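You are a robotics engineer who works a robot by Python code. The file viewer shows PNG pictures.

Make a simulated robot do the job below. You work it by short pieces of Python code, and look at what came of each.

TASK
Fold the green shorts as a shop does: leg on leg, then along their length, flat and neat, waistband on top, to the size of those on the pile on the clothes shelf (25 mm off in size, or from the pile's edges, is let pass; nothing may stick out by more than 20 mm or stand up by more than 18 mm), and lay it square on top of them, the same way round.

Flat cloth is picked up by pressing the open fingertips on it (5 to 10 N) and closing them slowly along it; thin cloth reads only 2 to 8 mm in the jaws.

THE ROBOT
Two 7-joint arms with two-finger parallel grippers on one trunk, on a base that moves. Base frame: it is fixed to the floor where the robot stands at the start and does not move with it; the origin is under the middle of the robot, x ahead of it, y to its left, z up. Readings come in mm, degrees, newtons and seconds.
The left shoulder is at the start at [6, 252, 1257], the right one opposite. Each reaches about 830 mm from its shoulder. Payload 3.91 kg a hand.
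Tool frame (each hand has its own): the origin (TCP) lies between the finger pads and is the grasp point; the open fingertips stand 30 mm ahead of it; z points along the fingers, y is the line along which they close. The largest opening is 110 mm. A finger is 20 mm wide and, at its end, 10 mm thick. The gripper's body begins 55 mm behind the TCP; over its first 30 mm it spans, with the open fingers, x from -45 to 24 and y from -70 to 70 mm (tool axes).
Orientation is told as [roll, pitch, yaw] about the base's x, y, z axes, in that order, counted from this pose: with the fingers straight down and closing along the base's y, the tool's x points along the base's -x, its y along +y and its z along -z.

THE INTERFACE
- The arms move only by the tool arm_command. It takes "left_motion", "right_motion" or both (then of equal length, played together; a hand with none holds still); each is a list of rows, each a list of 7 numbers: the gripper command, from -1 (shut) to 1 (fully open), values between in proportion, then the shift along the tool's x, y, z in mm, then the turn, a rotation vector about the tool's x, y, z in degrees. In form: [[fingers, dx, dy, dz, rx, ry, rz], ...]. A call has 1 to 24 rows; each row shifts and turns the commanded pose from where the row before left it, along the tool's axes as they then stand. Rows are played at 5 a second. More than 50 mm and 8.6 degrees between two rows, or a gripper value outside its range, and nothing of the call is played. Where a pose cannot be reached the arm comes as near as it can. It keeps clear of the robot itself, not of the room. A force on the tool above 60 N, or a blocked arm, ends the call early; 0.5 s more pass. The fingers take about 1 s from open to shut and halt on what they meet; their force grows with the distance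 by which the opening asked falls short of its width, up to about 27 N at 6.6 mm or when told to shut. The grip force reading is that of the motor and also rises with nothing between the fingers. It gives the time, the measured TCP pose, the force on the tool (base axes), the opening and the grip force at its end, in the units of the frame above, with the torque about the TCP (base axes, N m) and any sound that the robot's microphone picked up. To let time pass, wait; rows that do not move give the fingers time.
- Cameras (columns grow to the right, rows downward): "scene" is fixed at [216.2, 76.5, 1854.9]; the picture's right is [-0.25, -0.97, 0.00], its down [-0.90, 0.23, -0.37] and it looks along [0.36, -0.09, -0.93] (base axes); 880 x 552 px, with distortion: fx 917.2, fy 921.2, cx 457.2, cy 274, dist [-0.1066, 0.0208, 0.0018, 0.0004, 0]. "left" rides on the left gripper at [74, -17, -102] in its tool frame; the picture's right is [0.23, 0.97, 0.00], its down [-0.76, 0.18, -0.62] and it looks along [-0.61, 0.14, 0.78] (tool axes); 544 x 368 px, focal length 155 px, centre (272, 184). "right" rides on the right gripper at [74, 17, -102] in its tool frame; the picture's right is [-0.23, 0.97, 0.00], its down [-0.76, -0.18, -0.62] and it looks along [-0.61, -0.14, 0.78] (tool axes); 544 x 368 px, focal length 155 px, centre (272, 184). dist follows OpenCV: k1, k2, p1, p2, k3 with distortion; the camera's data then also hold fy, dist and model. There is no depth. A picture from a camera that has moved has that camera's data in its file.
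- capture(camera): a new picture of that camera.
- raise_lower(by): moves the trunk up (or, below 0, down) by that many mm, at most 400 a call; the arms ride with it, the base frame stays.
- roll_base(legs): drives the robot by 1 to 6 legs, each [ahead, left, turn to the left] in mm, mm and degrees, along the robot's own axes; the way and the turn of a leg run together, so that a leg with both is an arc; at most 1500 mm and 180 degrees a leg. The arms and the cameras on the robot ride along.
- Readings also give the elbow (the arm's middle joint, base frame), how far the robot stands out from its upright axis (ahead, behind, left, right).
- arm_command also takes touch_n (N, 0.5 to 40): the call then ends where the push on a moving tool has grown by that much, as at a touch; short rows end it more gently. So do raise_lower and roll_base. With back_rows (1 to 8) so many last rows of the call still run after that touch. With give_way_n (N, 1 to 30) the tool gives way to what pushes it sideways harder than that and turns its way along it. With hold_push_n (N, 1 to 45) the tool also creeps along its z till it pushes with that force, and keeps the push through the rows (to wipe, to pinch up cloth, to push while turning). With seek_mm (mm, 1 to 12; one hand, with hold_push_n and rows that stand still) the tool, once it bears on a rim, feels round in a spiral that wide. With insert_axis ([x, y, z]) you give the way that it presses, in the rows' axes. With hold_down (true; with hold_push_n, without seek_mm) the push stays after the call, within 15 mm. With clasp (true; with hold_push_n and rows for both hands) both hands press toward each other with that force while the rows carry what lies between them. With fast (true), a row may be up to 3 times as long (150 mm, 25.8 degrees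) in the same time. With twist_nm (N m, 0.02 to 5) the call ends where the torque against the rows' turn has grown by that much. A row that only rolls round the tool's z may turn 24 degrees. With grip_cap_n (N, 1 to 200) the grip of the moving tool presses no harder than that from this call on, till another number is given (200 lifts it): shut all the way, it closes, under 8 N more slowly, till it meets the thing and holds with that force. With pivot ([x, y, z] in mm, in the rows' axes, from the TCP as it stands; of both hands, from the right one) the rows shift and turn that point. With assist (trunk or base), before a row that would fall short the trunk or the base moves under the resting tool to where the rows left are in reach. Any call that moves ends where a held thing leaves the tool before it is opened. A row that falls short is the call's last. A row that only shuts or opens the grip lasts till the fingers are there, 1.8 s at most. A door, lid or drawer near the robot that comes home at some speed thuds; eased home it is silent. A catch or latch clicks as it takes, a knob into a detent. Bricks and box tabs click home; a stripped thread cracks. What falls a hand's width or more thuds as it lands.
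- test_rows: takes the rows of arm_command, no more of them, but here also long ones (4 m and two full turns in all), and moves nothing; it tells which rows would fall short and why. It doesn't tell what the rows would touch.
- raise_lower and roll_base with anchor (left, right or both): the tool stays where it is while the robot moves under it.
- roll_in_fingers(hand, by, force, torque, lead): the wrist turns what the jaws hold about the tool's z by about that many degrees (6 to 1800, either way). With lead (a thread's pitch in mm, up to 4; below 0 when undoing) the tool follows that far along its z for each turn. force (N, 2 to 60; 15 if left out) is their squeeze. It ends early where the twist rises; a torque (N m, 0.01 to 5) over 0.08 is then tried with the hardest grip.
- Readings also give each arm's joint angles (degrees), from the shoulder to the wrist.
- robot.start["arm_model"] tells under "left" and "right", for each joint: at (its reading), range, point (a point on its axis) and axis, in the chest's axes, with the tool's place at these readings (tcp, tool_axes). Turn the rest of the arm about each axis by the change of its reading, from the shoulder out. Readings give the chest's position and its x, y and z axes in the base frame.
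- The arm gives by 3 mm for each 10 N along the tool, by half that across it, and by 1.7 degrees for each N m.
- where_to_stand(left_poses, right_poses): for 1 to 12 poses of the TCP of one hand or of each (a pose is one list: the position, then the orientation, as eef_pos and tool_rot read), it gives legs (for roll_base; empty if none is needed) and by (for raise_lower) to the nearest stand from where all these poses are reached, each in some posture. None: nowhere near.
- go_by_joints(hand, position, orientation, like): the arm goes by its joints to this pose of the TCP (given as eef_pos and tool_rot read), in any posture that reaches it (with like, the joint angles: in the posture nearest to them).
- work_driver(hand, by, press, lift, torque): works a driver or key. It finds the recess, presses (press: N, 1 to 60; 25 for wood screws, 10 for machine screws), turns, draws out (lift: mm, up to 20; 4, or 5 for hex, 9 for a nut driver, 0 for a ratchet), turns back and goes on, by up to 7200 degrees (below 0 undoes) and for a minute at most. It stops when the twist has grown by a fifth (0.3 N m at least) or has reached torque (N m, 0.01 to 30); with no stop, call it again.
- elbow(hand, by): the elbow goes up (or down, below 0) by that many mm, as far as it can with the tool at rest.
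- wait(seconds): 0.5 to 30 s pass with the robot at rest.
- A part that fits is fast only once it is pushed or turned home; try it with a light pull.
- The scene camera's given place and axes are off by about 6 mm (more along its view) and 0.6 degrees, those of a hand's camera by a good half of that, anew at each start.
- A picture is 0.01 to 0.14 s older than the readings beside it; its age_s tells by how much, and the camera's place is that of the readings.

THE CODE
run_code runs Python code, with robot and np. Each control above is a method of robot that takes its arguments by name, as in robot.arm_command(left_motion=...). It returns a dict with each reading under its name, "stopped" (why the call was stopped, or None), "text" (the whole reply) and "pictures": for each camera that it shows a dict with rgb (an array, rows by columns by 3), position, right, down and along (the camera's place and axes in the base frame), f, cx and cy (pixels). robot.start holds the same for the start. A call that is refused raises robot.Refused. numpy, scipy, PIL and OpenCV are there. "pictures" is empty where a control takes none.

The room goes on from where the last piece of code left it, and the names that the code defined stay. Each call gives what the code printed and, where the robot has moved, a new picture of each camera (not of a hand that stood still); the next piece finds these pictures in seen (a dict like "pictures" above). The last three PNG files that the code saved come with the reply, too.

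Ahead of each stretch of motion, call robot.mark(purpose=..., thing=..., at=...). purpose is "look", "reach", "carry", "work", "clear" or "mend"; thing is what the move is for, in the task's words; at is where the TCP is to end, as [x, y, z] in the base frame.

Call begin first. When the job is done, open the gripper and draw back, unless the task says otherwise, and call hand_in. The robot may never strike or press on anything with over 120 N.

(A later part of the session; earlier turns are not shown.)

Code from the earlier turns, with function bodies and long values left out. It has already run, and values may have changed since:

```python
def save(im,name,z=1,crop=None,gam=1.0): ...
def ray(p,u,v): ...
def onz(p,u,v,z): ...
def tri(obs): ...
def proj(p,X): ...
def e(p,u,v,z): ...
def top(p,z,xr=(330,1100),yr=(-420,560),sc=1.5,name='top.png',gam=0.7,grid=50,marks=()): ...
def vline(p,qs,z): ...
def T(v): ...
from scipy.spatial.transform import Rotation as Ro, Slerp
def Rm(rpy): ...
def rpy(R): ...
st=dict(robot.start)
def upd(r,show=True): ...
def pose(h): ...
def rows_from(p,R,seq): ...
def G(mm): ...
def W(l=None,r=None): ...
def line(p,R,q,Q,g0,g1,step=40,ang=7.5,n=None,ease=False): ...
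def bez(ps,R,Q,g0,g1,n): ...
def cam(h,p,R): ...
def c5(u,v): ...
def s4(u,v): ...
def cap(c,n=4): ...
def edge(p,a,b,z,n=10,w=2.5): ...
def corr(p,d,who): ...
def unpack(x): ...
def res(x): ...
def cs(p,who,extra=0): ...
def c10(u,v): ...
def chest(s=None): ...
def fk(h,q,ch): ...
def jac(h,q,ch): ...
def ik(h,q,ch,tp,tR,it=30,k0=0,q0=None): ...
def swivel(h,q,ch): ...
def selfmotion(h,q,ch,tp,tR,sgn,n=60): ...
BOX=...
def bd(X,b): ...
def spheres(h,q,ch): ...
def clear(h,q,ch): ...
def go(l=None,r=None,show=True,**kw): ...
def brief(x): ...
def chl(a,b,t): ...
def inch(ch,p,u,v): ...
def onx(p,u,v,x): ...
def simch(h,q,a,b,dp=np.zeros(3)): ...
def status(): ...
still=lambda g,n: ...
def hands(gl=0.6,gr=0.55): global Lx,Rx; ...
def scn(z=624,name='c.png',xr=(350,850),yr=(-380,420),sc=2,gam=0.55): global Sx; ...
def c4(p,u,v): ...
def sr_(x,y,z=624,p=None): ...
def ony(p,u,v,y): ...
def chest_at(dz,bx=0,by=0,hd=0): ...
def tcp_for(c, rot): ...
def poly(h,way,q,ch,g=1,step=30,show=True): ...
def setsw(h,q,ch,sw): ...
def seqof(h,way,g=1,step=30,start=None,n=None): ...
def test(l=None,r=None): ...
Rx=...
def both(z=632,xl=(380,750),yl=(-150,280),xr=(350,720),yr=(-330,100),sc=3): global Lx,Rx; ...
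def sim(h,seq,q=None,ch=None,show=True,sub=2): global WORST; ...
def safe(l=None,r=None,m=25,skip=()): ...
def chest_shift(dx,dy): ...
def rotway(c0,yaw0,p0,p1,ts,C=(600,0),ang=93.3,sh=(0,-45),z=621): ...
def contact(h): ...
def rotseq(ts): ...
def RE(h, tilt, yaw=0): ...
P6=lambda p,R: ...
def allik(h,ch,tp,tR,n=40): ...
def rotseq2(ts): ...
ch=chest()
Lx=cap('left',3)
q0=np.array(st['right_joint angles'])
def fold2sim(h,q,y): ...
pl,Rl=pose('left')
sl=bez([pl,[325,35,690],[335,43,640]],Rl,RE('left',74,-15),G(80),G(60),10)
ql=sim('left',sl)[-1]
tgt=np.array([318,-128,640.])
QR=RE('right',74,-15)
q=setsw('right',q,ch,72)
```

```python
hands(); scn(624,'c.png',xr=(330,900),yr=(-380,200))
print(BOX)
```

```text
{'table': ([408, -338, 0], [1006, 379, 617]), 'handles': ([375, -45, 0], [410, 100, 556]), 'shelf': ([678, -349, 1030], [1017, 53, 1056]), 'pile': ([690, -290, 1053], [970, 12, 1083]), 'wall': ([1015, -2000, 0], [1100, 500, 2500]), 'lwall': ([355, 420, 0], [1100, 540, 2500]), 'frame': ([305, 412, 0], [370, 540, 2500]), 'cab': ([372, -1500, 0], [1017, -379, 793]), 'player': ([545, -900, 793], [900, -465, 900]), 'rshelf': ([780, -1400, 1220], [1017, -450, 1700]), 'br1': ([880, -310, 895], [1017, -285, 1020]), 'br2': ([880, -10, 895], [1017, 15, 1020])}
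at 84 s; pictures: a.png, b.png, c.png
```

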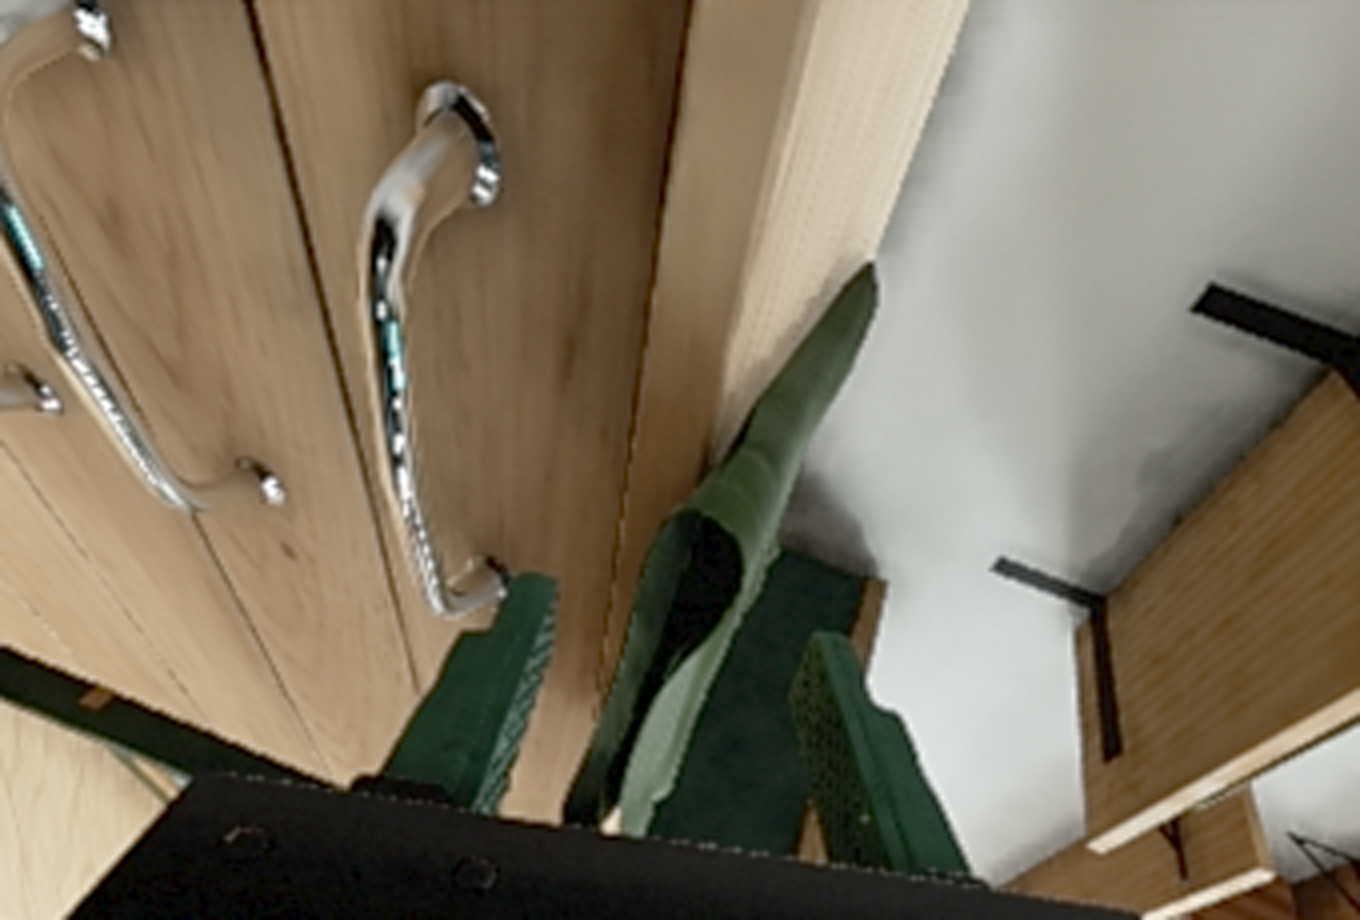

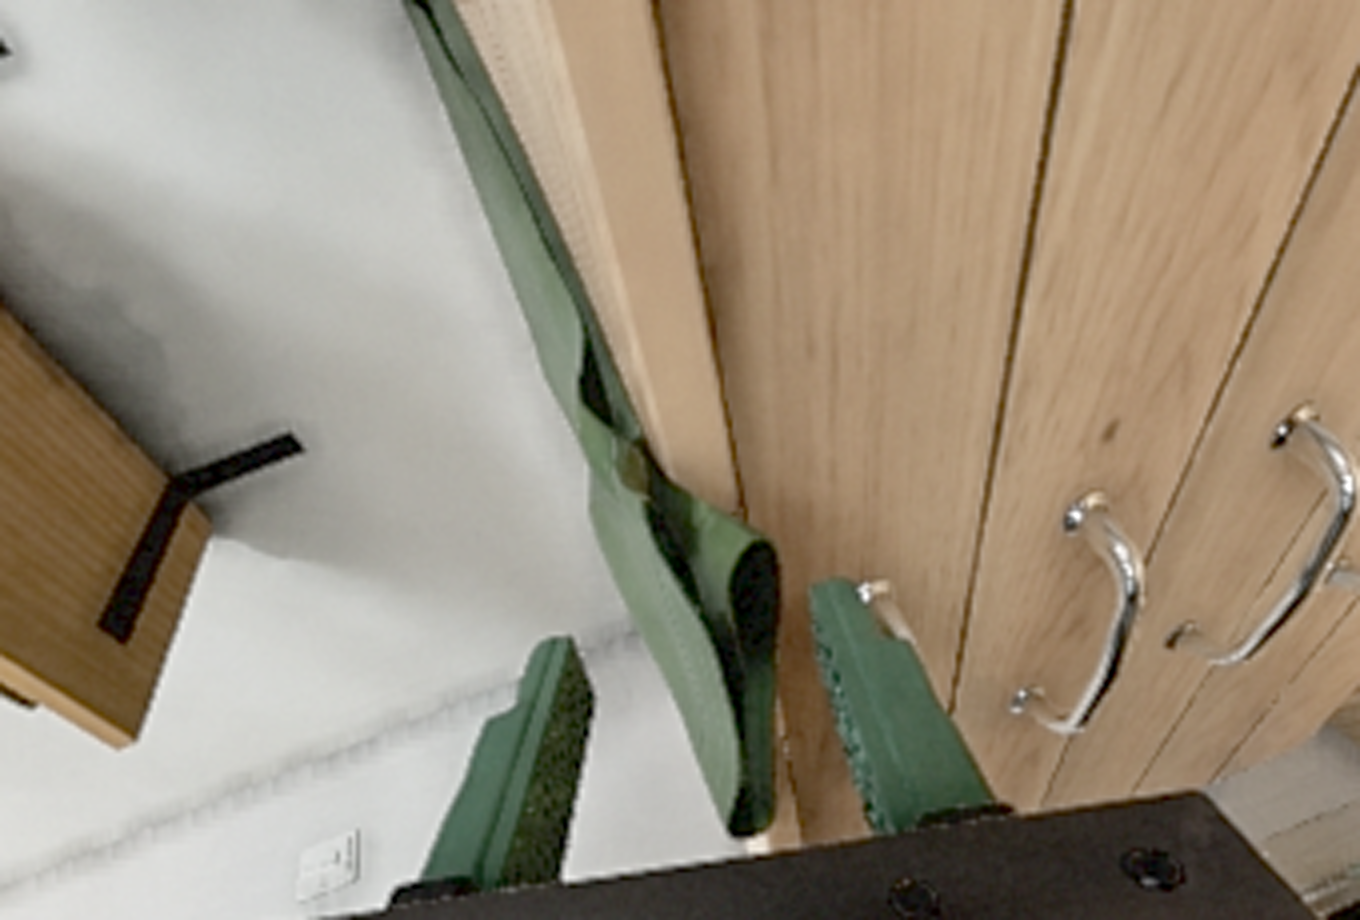

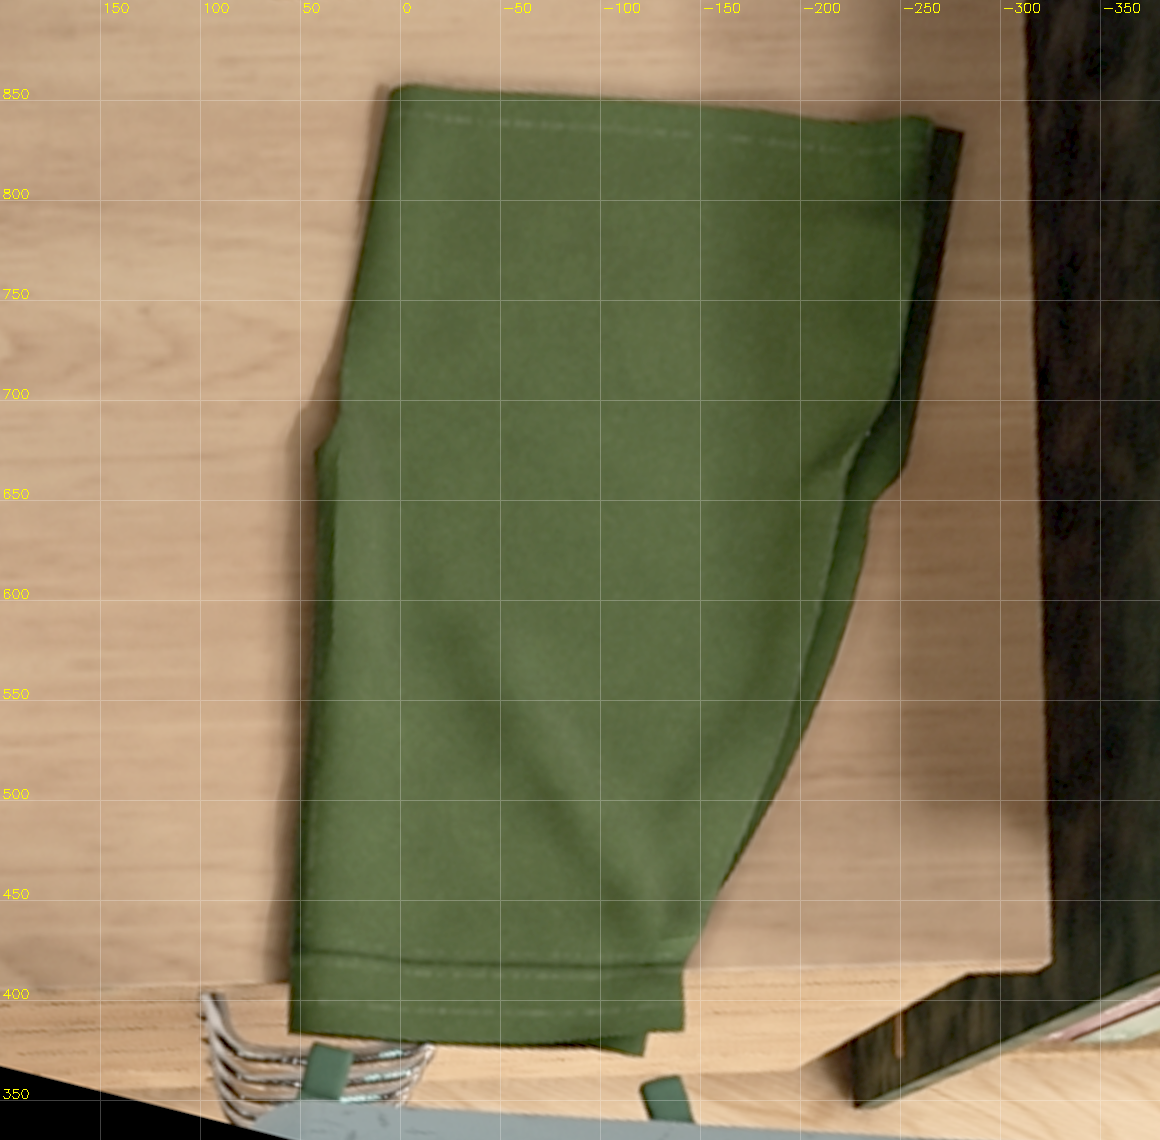

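```python
Lc=cs(Lx,'L');Rc=cs(Rx,'R')
def c4_(u,v): return (100+(u+.5)/4-.5,(v+.5)/4-.5)
def s_(x,y,z=624): return proj(Sx,np.array([x,y,z]))[0]
print('bottom corner',tri([(Rc,*c4_(762,542)),(Sx,*s_(373,-122))]))
print('bottom low',onx(Rc,*c4_(779,600),377),onx(Rc,*c4_(775,800),380))
print('top corner',tri([(Rc,*c4_(592,515)),(Sx,*s_(385,-141))]))
print('left corner',tri([(Lc,*c4_(690,510)),(Sx,*s_(384,56))]), onx(Lc,*c4_(635,590),384),onx(Lc,*c4_(745,590),384),onx(Lc,*c4_(565,820),382),onx(Lc,*c4_(650,820),382))
print('table edge L',onz(Lc,*c4_(725,400),617),'R',onz(Rc,*c4_(665,478),617), onx(Lc,*c4_(725,400),408), onx(Rc,*c4_(665,478),414))
l=bez([pose('left')[0],[355,39,631],[373,34,628]],pose('left')[1],RE('left',74,-15),G(60),G(56),4)
r=bez([pose('right')[0],[345,-112,629],[377,-104,627]],pose('right')[1],RE('right',74,-15),G(64),G(64),4)
print(safe(l,r,skip=('table',)))
for h,s in(('left',l),('right',r)):
    g,p,R=s[-1]
    for y in(-1,1):
        print(h,[(p+R@[x,y*(55*(g+1)/2+d),30]).round(0) for x in(-10,10) for d in (0,10)])
```

```text
bottom corner (array([ 373.5, -123. ,  605. ]), [2.8, 2.8])
bottom low [377.         -93.68648967 600.13096869] [380.          25.9283893  614.07719805]
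top corner (array([ 383. , -138.6,  643.1]), [1.2, 1.2])
left corner (array([384.1,  55.8, 621.8]), [0.3, 0.3]) [384.          25.19850637 612.11381734] [384.          39.73003574 641.20498716] [ 382.         -119.10580096  600.7108836 ] [382.         -87.9803411  638.02571928]
table edge L [418.35099511  67.20368635 617.        ] R [ 419.4925164  -119.88296306  617.        ] [408.          71.88431751 618.89882034] [ 414.         -123.16233815  617.91025108]
left err 0.0 lim (26, 4, 0) q [ 54.  36. -73. 112. -47. -53.   1.] elbow [ 77. 361. 738.] sw 53 {}
right err 0.0 lim (27, 4, 0) q [  85.   27. -111.  109.  -37.  -80.   21.] elbow [ 232. -435.  799.] sw 79 {}
every row is in reach
True
left [array([391.,  17., 594.]), array([388.,  17., 584.]), array([396.,  36., 592.]), array([393.,  36., 583.])]
left [array([406.,  17., 648.]), array([409.,  17., 657.]), array([411.,  36., 646.]), array([414.,  36., 656.])]
right [array([411., -87., 650.]), array([414., -87., 660.]), array([ 416., -106.,  649.]), array([ 419., -106.,  659.])]
right [array([394., -87., 589.]), array([391., -87., 579.]), array([ 399., -106.,  588.]), array([ 396., -106.,  578.])]
at 84 s; pictures: scene
```

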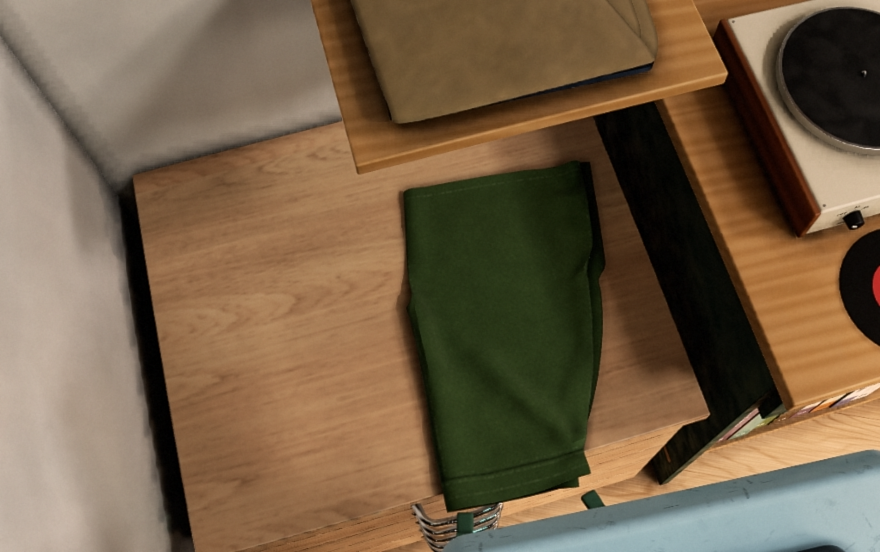

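```python
robot.mark(purpose='reach',thing='waistband of the green shorts',at=[373,34,628])
l=bez([pose('left')[0],[355,39,630],[373,35,629]],pose('left')[1],RE('left',74,-15),G(62),G(62),4)
r=bez([pose('right')[0],[340,-114,626],[377,-105,627]],pose('right')[1],RE('right',74,-15),G(66),G(66),4)
go(l,r);hands()
```

```text
stopped: None t 84.9
  left [373.8, 34.9, 629.6] [74.4, -4.1, -104.3] F [0.2, -0.3, 0.4] open 62.6 grip 0.0 q [54.8, 35.8, -73.7, 112.8, -46.7, -53.9, 0.5] elbow [79.0, 363.0, 740.0]
  right [377.3, -104.7, 627.9] [-74.6, -4.1, 104.4] F [0.6, -0.2, 0.0] open 65.5 grip 0.0 q [85.1, 27.3, -110.8, 109.5, -37.0, -80.2, 21.3] elbow [232.0, -435.9, 799.1]
  base [-96.6, -70.4, 2.1] chest [-26.1, -64.9, 1018.8] [0.8151, 0.0288, -0.5785] out [520.0, 320.0, 500.0, 450.0] trunk [-267.0, 247.0]
   ["left joints allow a turn about the tool's z of: [220.0, -250.0]", "right joints allow a turn about the tool's z of: [230.0, -220.0]", 'stops so far: 1']
at 85 s; pictures: scene, right, left, a.png, b.png
```

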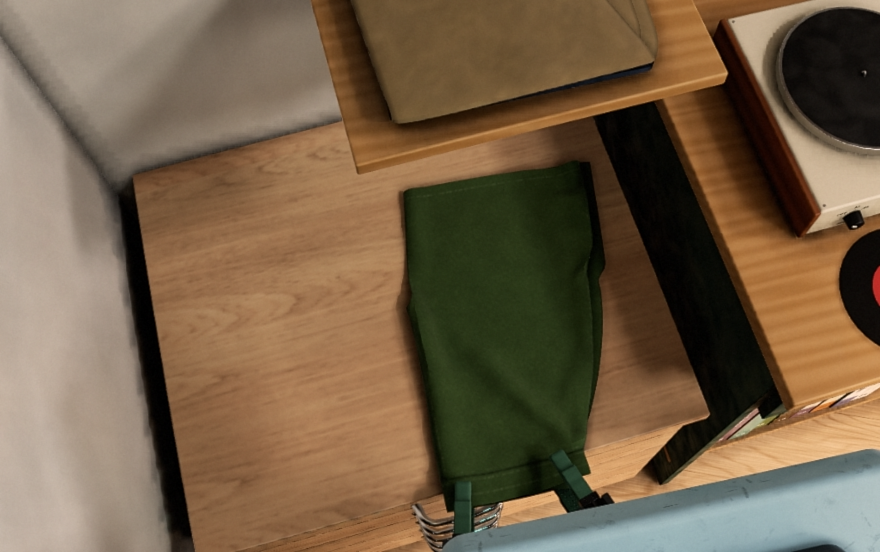

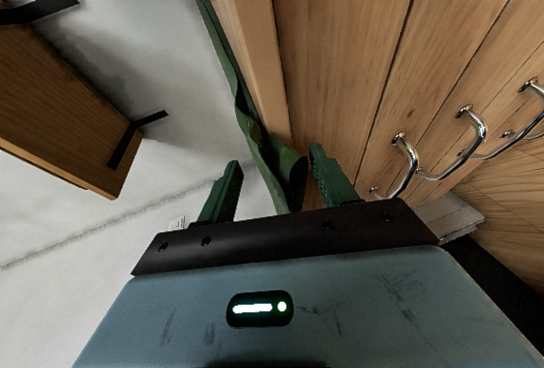

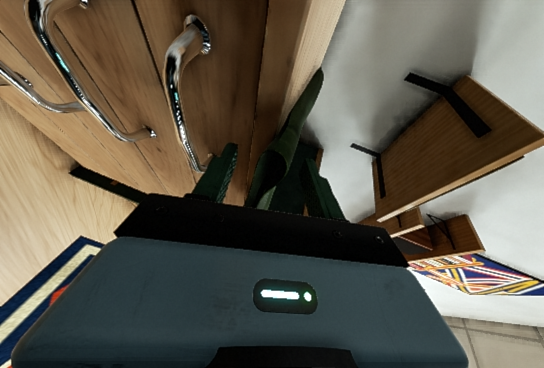

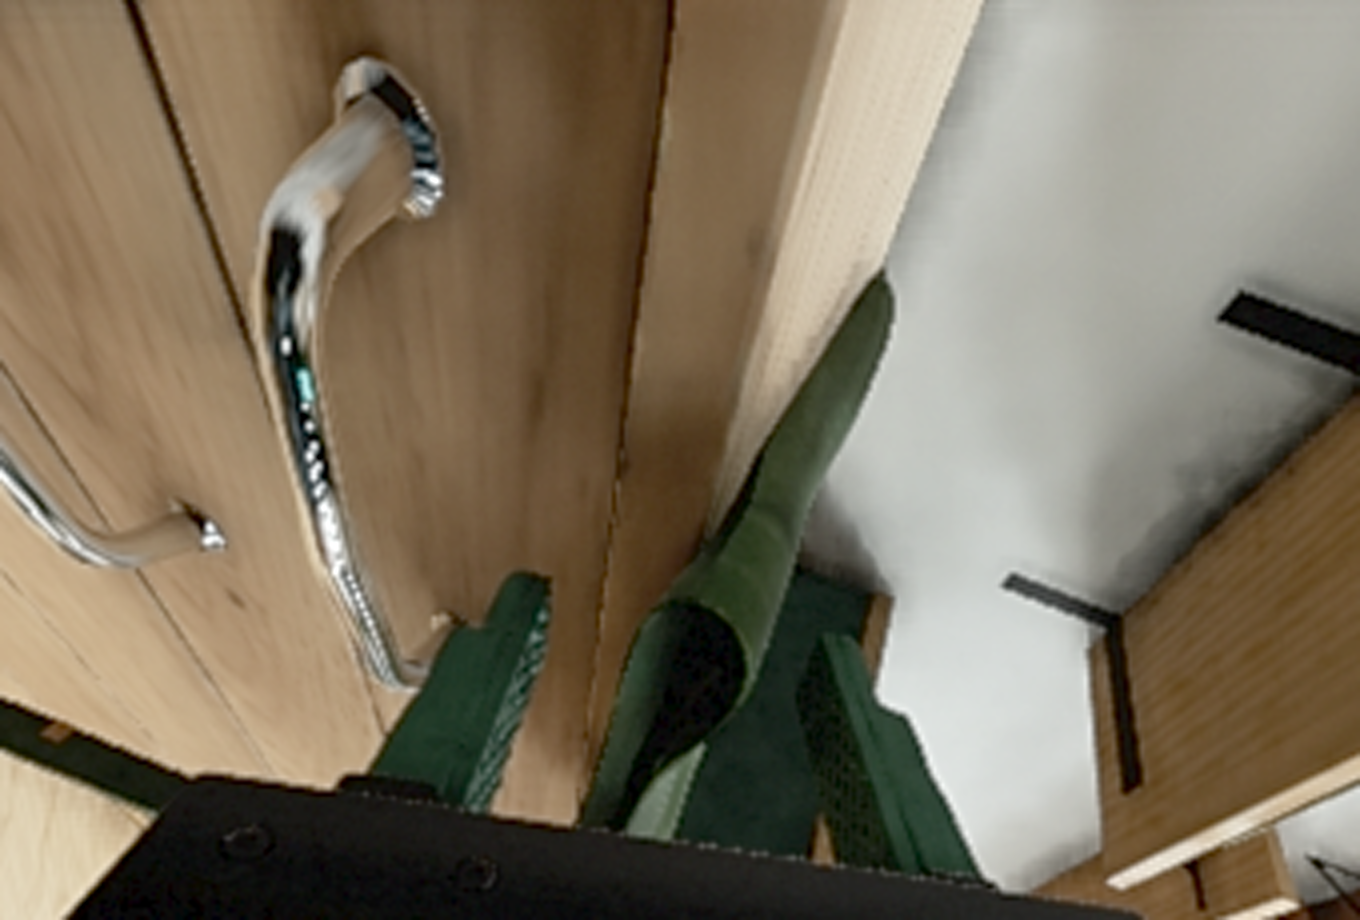

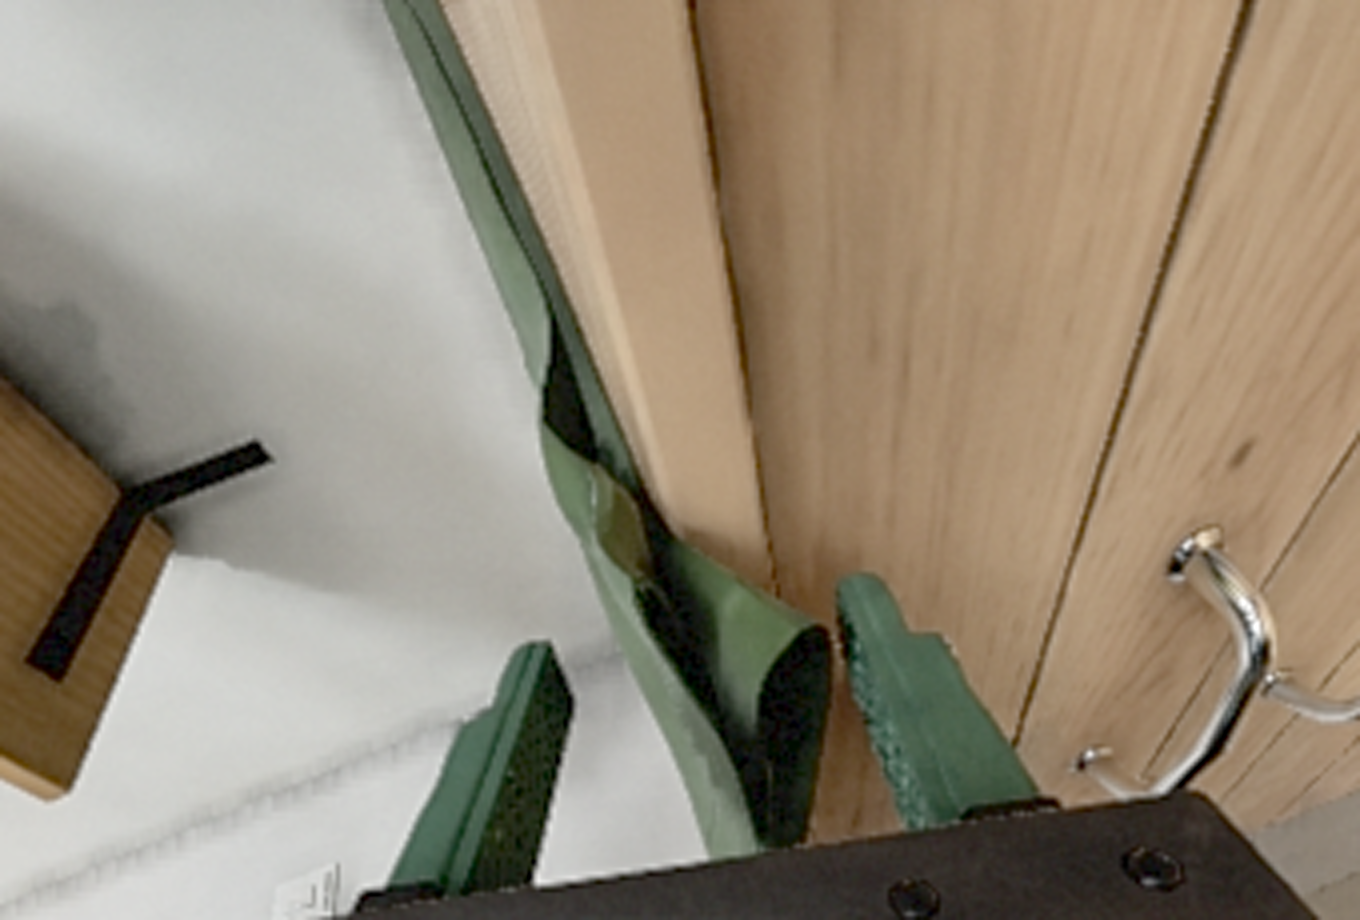

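```python
robot.mark(purpose='reach',thing='waistband of the green shorts',at=[375,35,632])
pl,Rl=pose('left');pr,Rr=pose('right')
l=[(G(40),pl+[.5,0,1],Rl),(G(20),pl+[1,0,2],Rl),(-1,pl+[1,0,3],Rl),(-1,pl+[1,0,3],Rl),(-1,pl+[1,0,3],Rl)]
r=[(G(42),pr+[.5,0,1],Rr),(G(20),pr+[1,0,2],Rr),(-1,pr+[1,0,3],Rr),(-1,pr+[1,0,3],Rr),(-1,pr+[1,0,3],Rr)]
go(l,r);hands();scn(624,'c.png',xr=(330,900),yr=(-380,200))
```

```text
stopped: None t 86.3
  left [374.6, 34.8, 632.7] [74.9, -4.1, -104.4] F [1.0, -0.1, 1.8] open 4.5 grip 27.2 q [54.8, 35.9, -73.5, 113.0, -47.0, -53.9, 0.5] elbow [79.0, 363.0, 740.0]
  right [378.5, -105.0, 630.0] [-74.6, -4.1, 104.4] F [1.3, -0.1, 1.2] open 5.6 grip 26.8 q [85.2, 27.5, -110.6, 109.8, -36.8, -80.1, 21.1] elbow [233.1, -437.1, 800.1]
  base [-96.6, -70.4, 2.1] chest [-26.1, -64.9, 1018.8] [0.8152, 0.0289, -0.5785] out [510.0, 320.0, 500.0, 450.0] trunk [-267.0, 247.0]
   ["left joints allow a turn about the tool's z of: [220.0, -250.0]", "right joints allow a turn about the tool's z of: [230.0, -220.0]", 'stops so far: 1']
at 86 s; pictures: scene, right, left, a.png, b.png, c.png
```

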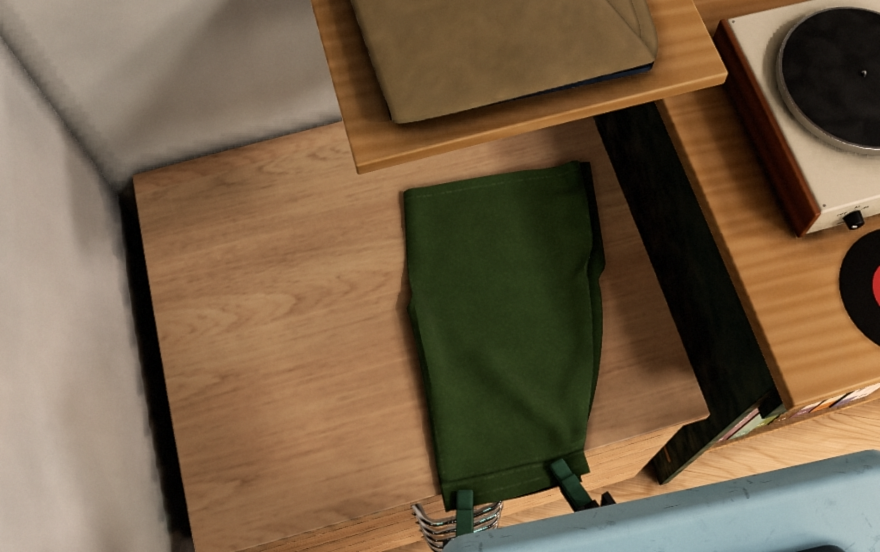

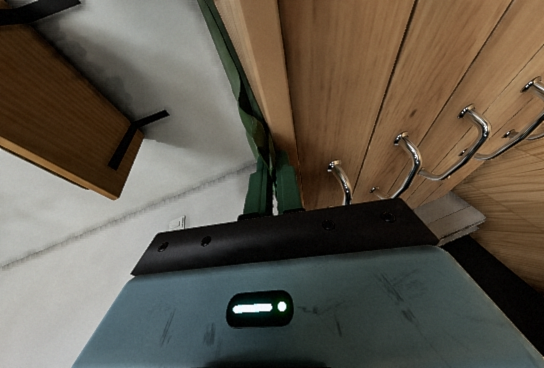

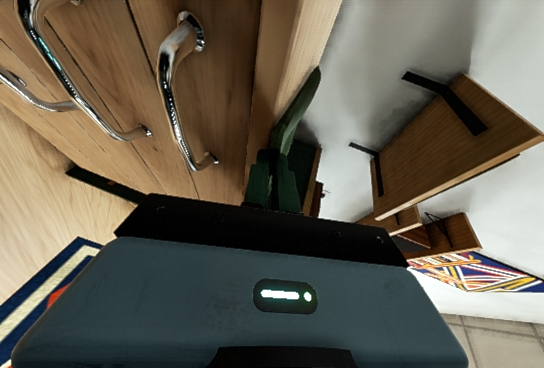

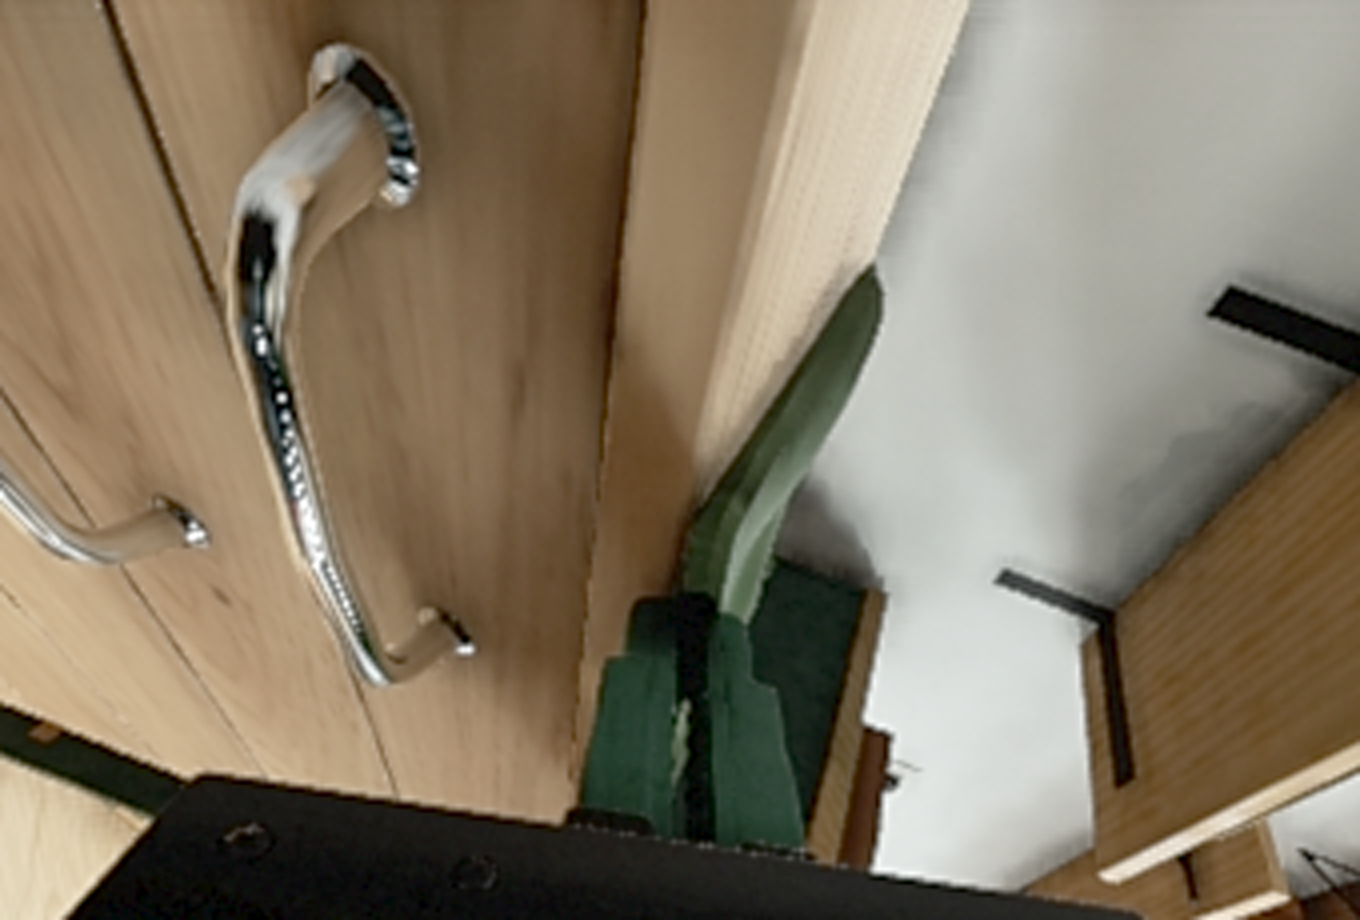

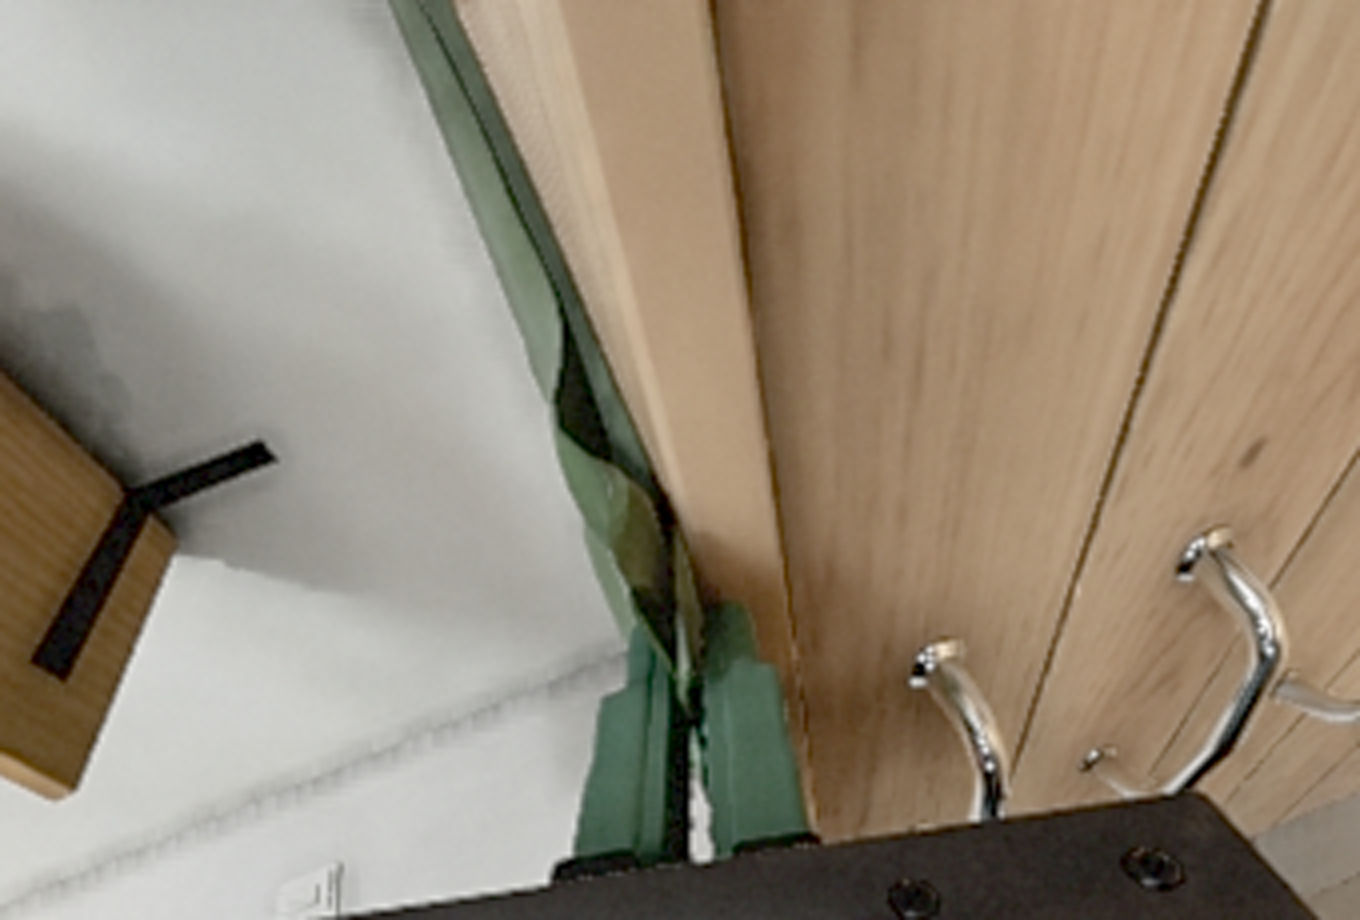

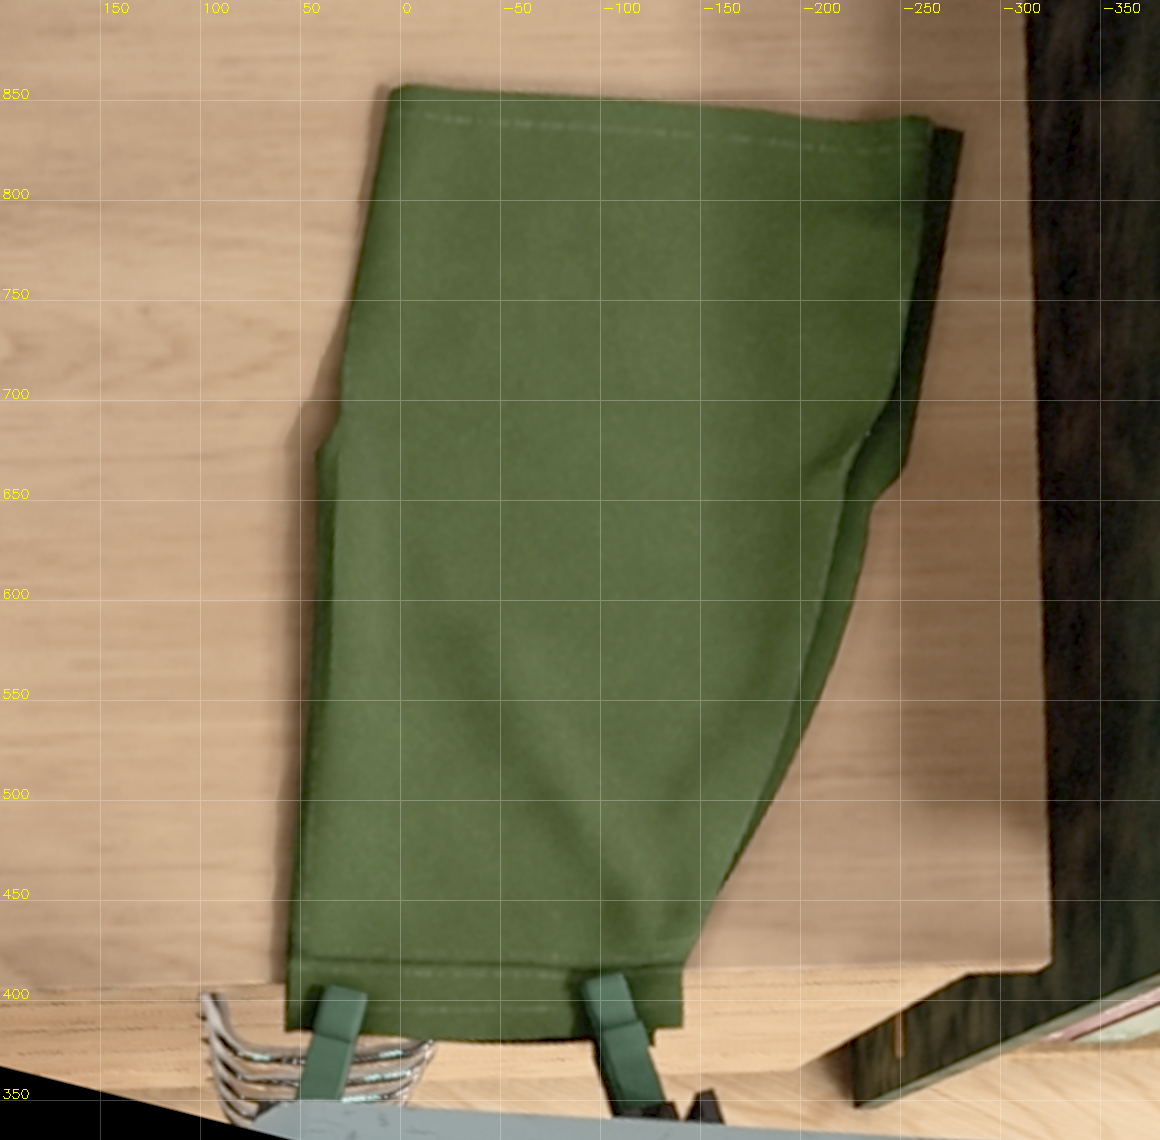

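```python
def mv(h,q,c,tp,tl,lab='',yaw=-15,show=True):
    if show: print('  ',lab,end=' ')
    return sim(h,line(*fk(h,q,c)[:2],tp,RE(h,tl,yaw),0,0,step=25),q,c,sub=1,show=show)[-1]
for drop in(0,20):
  for h,y in(('left',35),('right',-105)):
    print(h,'drop',drop)
    q=np.array(st[h+'_joint angles']);c0=chest();c1=chest_at(-100,-96,-70,2);c2=chest_at(-100,30,-70,2);c3=chest_at(-240,30,-70,2)
    q=simch(h,q,c0,c1,np.array([0,0,140.]))
    if drop: q=setsw(h,q,c1,swivel(h,q,c1)-drop)
    q=mv(h,q,c1,[345,y,930],25,'top');q=mv(h,q,c1,[480,y,900],15,'fwd')
    q=simch(h,q,c1,c2,np.array([0,0,0.]))
    q=mv(h,q,c2,[560,y,830],0,'over')
    q=simch(h,q,c2,c3,np.array([0,0,0.]));q=mv(h,q,c3,[630,y,690],-18,'end')
```

```text
left drop 0
left after trunk [ 50.  35. -76. 107. -44. -52.   4.] er 0.0 sw 60 [ 71. 356. 896.] [(147, 'table', 'body'), (160, 'frame', 'fore')]
   top left err 0.0 lim (16, 4, 4) q [ 79.  36. -62. 126.  50. -89. -19.] elbow [ 180.  364. 1000.] sw 63 {'frame': (55, 'elbow', 6)}
   fwd left err 0.0 lim (23, 4, 0) q [ 86.  24. -61.  87.  61. -83. -40.] elbow [ 225.  304. 1018.] sw 61 {'frame': (51, 'elbow', 1)}
left after trunk [ 79.  34. -62. 118.  58. -89. -22.] er 0.0 sw 63 [309. 355. 995.] [(-7, 'frame', 'elbow'), (10, 'lwall', 'elbow')]
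   over left err 0.0 lim (28, 6, 0) q [ 81.  23. -63.  83.  68. -86. -41.] elbow [339. 298. 991.] sw 61 {'frame': (1, 'elbow', 0), 'lwall': (15, 'elbow', 0), 'shelf': (66, 'wrist', 4)}
left after trunk [ 100.   25.  -54.   99.   76. -103.  -28.] er 0.0 sw 57 [393. 312. 889.] [(43, 'frame', 'elbow'), (46, 'lwall', 'elbow')]
   end left err 0.0 lim (13, 6, 0) q [ 99.   9. -60.  50.  77. -98. -54.] elbow [412. 224. 876.] sw 57 {'shelf': (47, 'wrist', 1), 'frame': (49, 'elbow', 0), 'lwall': (53, 'elbow', 0)}
right drop 0
right after trunk [  79.   25. -113.  104.  -33.  -76.   25.] er 0.0 sw 86 [ 214. -428.  962.] [(130, 'cab', 'fore'), (146, 'table', 'body')]
   top right err 0.0 lim (18, 4, 4) q [103.  32. -89. 124.  54. -78.   3.] elbow [ 258. -463. 1096.] sw 85 {}
   fwd right err 0.0 lim (25, 4, 0) q [103.  24. -87.  87.  73. -68. -26.] elbow [ 275. -419. 1093.] sw 84 {}
right after trunk [101.  32. -89. 116.  64. -74.  -3.] er 0.0 sw 85 [ 384. -459. 1087.] [(156, 'shelf', 'body'), (175, 'pile', 'body')]
   over right err 0.0 lim (34, 4, 0) q [ 97.  23. -88.  83.  82. -70. -29.] elbow [ 395. -411. 1058.] sw 84 {}
right after trunk [117.  27. -79.  98.  89. -84. -18.] er 0.0 sw 80 [ 437. -434.  971.] [(62, 'player', 'fore'), (71, 'shelf', 'wrist')]
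   end right err 0.0 lim (29, 6, 6) q [107.  11. -82.  52.  96. -86. -47.] elbow [ 444. -339.  911.] sw 78 {'player': (48, 'fore', 2), 'cab': (49, 'elbow', 6), 'shelf': (51, 'wrist', 1)}
left drop 20
left after trunk [ 50.  35. -76. 107. -44. -52.   4.] er 0.0 sw 60 [ 71. 356. 896.] [(147, 'table', 'body'), (160, 'frame', 'fore')]
   top left err 0.0 lim (14, 6, 6) q [  64.   26.  -45.  126.   41. -101.  -31.] elbow [154. 318. 930.] sw 45 {}
   fwd left err 0.0 lim (15, 6, 0) q [ 76.  17. -44.  87.  49. -93. -48.] elbow [210. 268. 969.] sw 43 {}
left after trunk [  64.   24.  -44.  118.   48. -102.  -33.] er 0.0 sw 44 [283. 309. 928.] [(39, 'frame', 'elbow'), (63, 'lwall', 'elbow')]
   over left err 0.0 lim (14, 6, 0) q [ 71.  16. -45.  83.  54. -97. -47.] elbow [319. 263. 944.] sw 42 {'frame': (45, 'elbow', 0), 'lwall': (66, 'elbow', 0), 'shelf': (66, 'wrist', 4)}
left after trunk [  90.   16.  -39.   99.   64. -115.  -33.] er 0.0 sw 40 [384. 270. 841.] [(66, 'shelf', 'wrist'), (81, 'frame', 'elbow')]
   end left err 0.0 lim (1, 6, 0) q [  94.    6.  -46.   50.   63. -104.  -57.] elbow [404. 207. 855.] sw 42 {'shelf': (47, 'wrist', 1)}
right drop 20
right after trunk [  79.   25. -113.  104.  -33.  -76.   25.] er 0.0 sw 86 [ 214. -428.  962.] [(130, 'cab', 'fore'), (146, 'table', 'body')]
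   top right err 0.0 lim (18, 4, 4) q [ 82.  28. -66. 124.  46. -93. -10.] elbow [ 230. -445.  998.] sw 62 {}
   fwd right err 0.0 lim (24, 6, 0) q [ 87.  20. -63.  87.  58. -83. -33.] elbow [ 256. -401. 1018.] sw 61 {}
right after trunk [ 80.  28. -65. 116.  54. -91. -14.] er 0.0 sw 62 [ 354. -440.  992.] [(129, 'cab', 'elbow'), (142, 'player', 'fore')]
   over right err 0.0 lim (26, 6, 0) q [ 81.  19. -65.  83.  66. -85. -34.] elbow [ 369. -395.  989.] sw 60 {}
right after trunk [ 100.   20.  -55.   98.   74. -102.  -21.] er 0.0 sw 56 [ 425. -402.  887.] [(22, 'cab', 'elbow'), (61, 'player', 'fore')]
   end right err 0.0 lim (14, 6, 0) q [ 98.   7. -60.  52.  76. -96. -48.] elbow [ 430. -326.  872.] sw 55 {'cab': (3, 'elbow', 4), 'shelf': (51, 'wrist', 1), 'player': (64, 'fore', 0)}
at 86 s; pictures: none, as the robot has not moved
```

```python
def CF(psi,tilt): return Ro.from_euler('z',psi,degrees=True).as_matrix()@Ro.from_euler('y',-tilt,degrees=True).as_matrix()
pl,Rl=pose('left');pr,Rr=pose('right');F0=CF(-2.3,74.5)
OFF=F0.T@(pr-pl);RL0=F0.T@Rl;RR0=F0.T@Rr;print(OFF)
OFF[0]=0.0;print(OFF)
def pair(p,tilt,psi=1.5):
    F=CF(psi,tilt);p=np.array(p,float);return (p,F@RL0),(p+F@OFF,F@RR0)
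def pairseq(way,g=-1):
    l=[];r=[]
    for w in way:
        a,b=pair(*w);l.append((g,*a));r.append((g,*b))
    return l,r
def curve(ps,t0,t1,n,psi0=1.5,psi1=1.5):
    b=bez(ps,np.eye(3),np.eye(3),0,0,n)
    return [(b[i][1],t0+(t1-t0)*(i+1)/n,psi0+(psi1-psi0)*(i+1)/n) for i in range(n)]
robot.mark(purpose='work',thing='green shorts: fold along their length',at=[375,35,772])
x=upd(robot.raise_lower(by=140),False);brief(x);status()
scn(624,'c.png',xr=(330,900),yr=(-380,200))
```

```text
[-6.10914241e-02 -1.39530862e+02 -9.88305079e+00]
[   0.         -139.53086245   -9.88305079]
stopped: None t 88.6
  left [373.8, 34.7, 771.5] [74.5, -4.3, -104.6] F [0.3, -1.8, 0.2] open 4.5 grip 27.0 q [28.5, 25.1, -47.2, 110.4, -40.8, -37.3, -22.5] elbow [-14.0, 308.8, 834.9]
  right [378.3, -104.6, 769.3] [-74.2, -4.3, 104.5] F [1.3, 1.6, -0.7] open 5.2 grip 27.0 q [40.9, 25.5, -64.6, 107.5, -45.6, -53.2, -8.2] elbow [71.1, -432.9, 845.9]
  base [-96.7, -70.4, 2.1] chest [-52.3, -65.9, 1153.3] [0.8977, 0.0318, -0.4394] out [510.0, 290.0, 450.0, 440.0] trunk [-407.0, 107.0]
   ['stops so far: 1']
left sw 30 [(147, 'table', 'body'), (180, 'handles', 'body'), (230, 'frame', 'fore')]
right sw 39 [(147, 'table', 'body'), (166, 'cab', 'cam'), (194, 'handles', 'body')]
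at 89 s; pictures: scene, right, left, c.png
```

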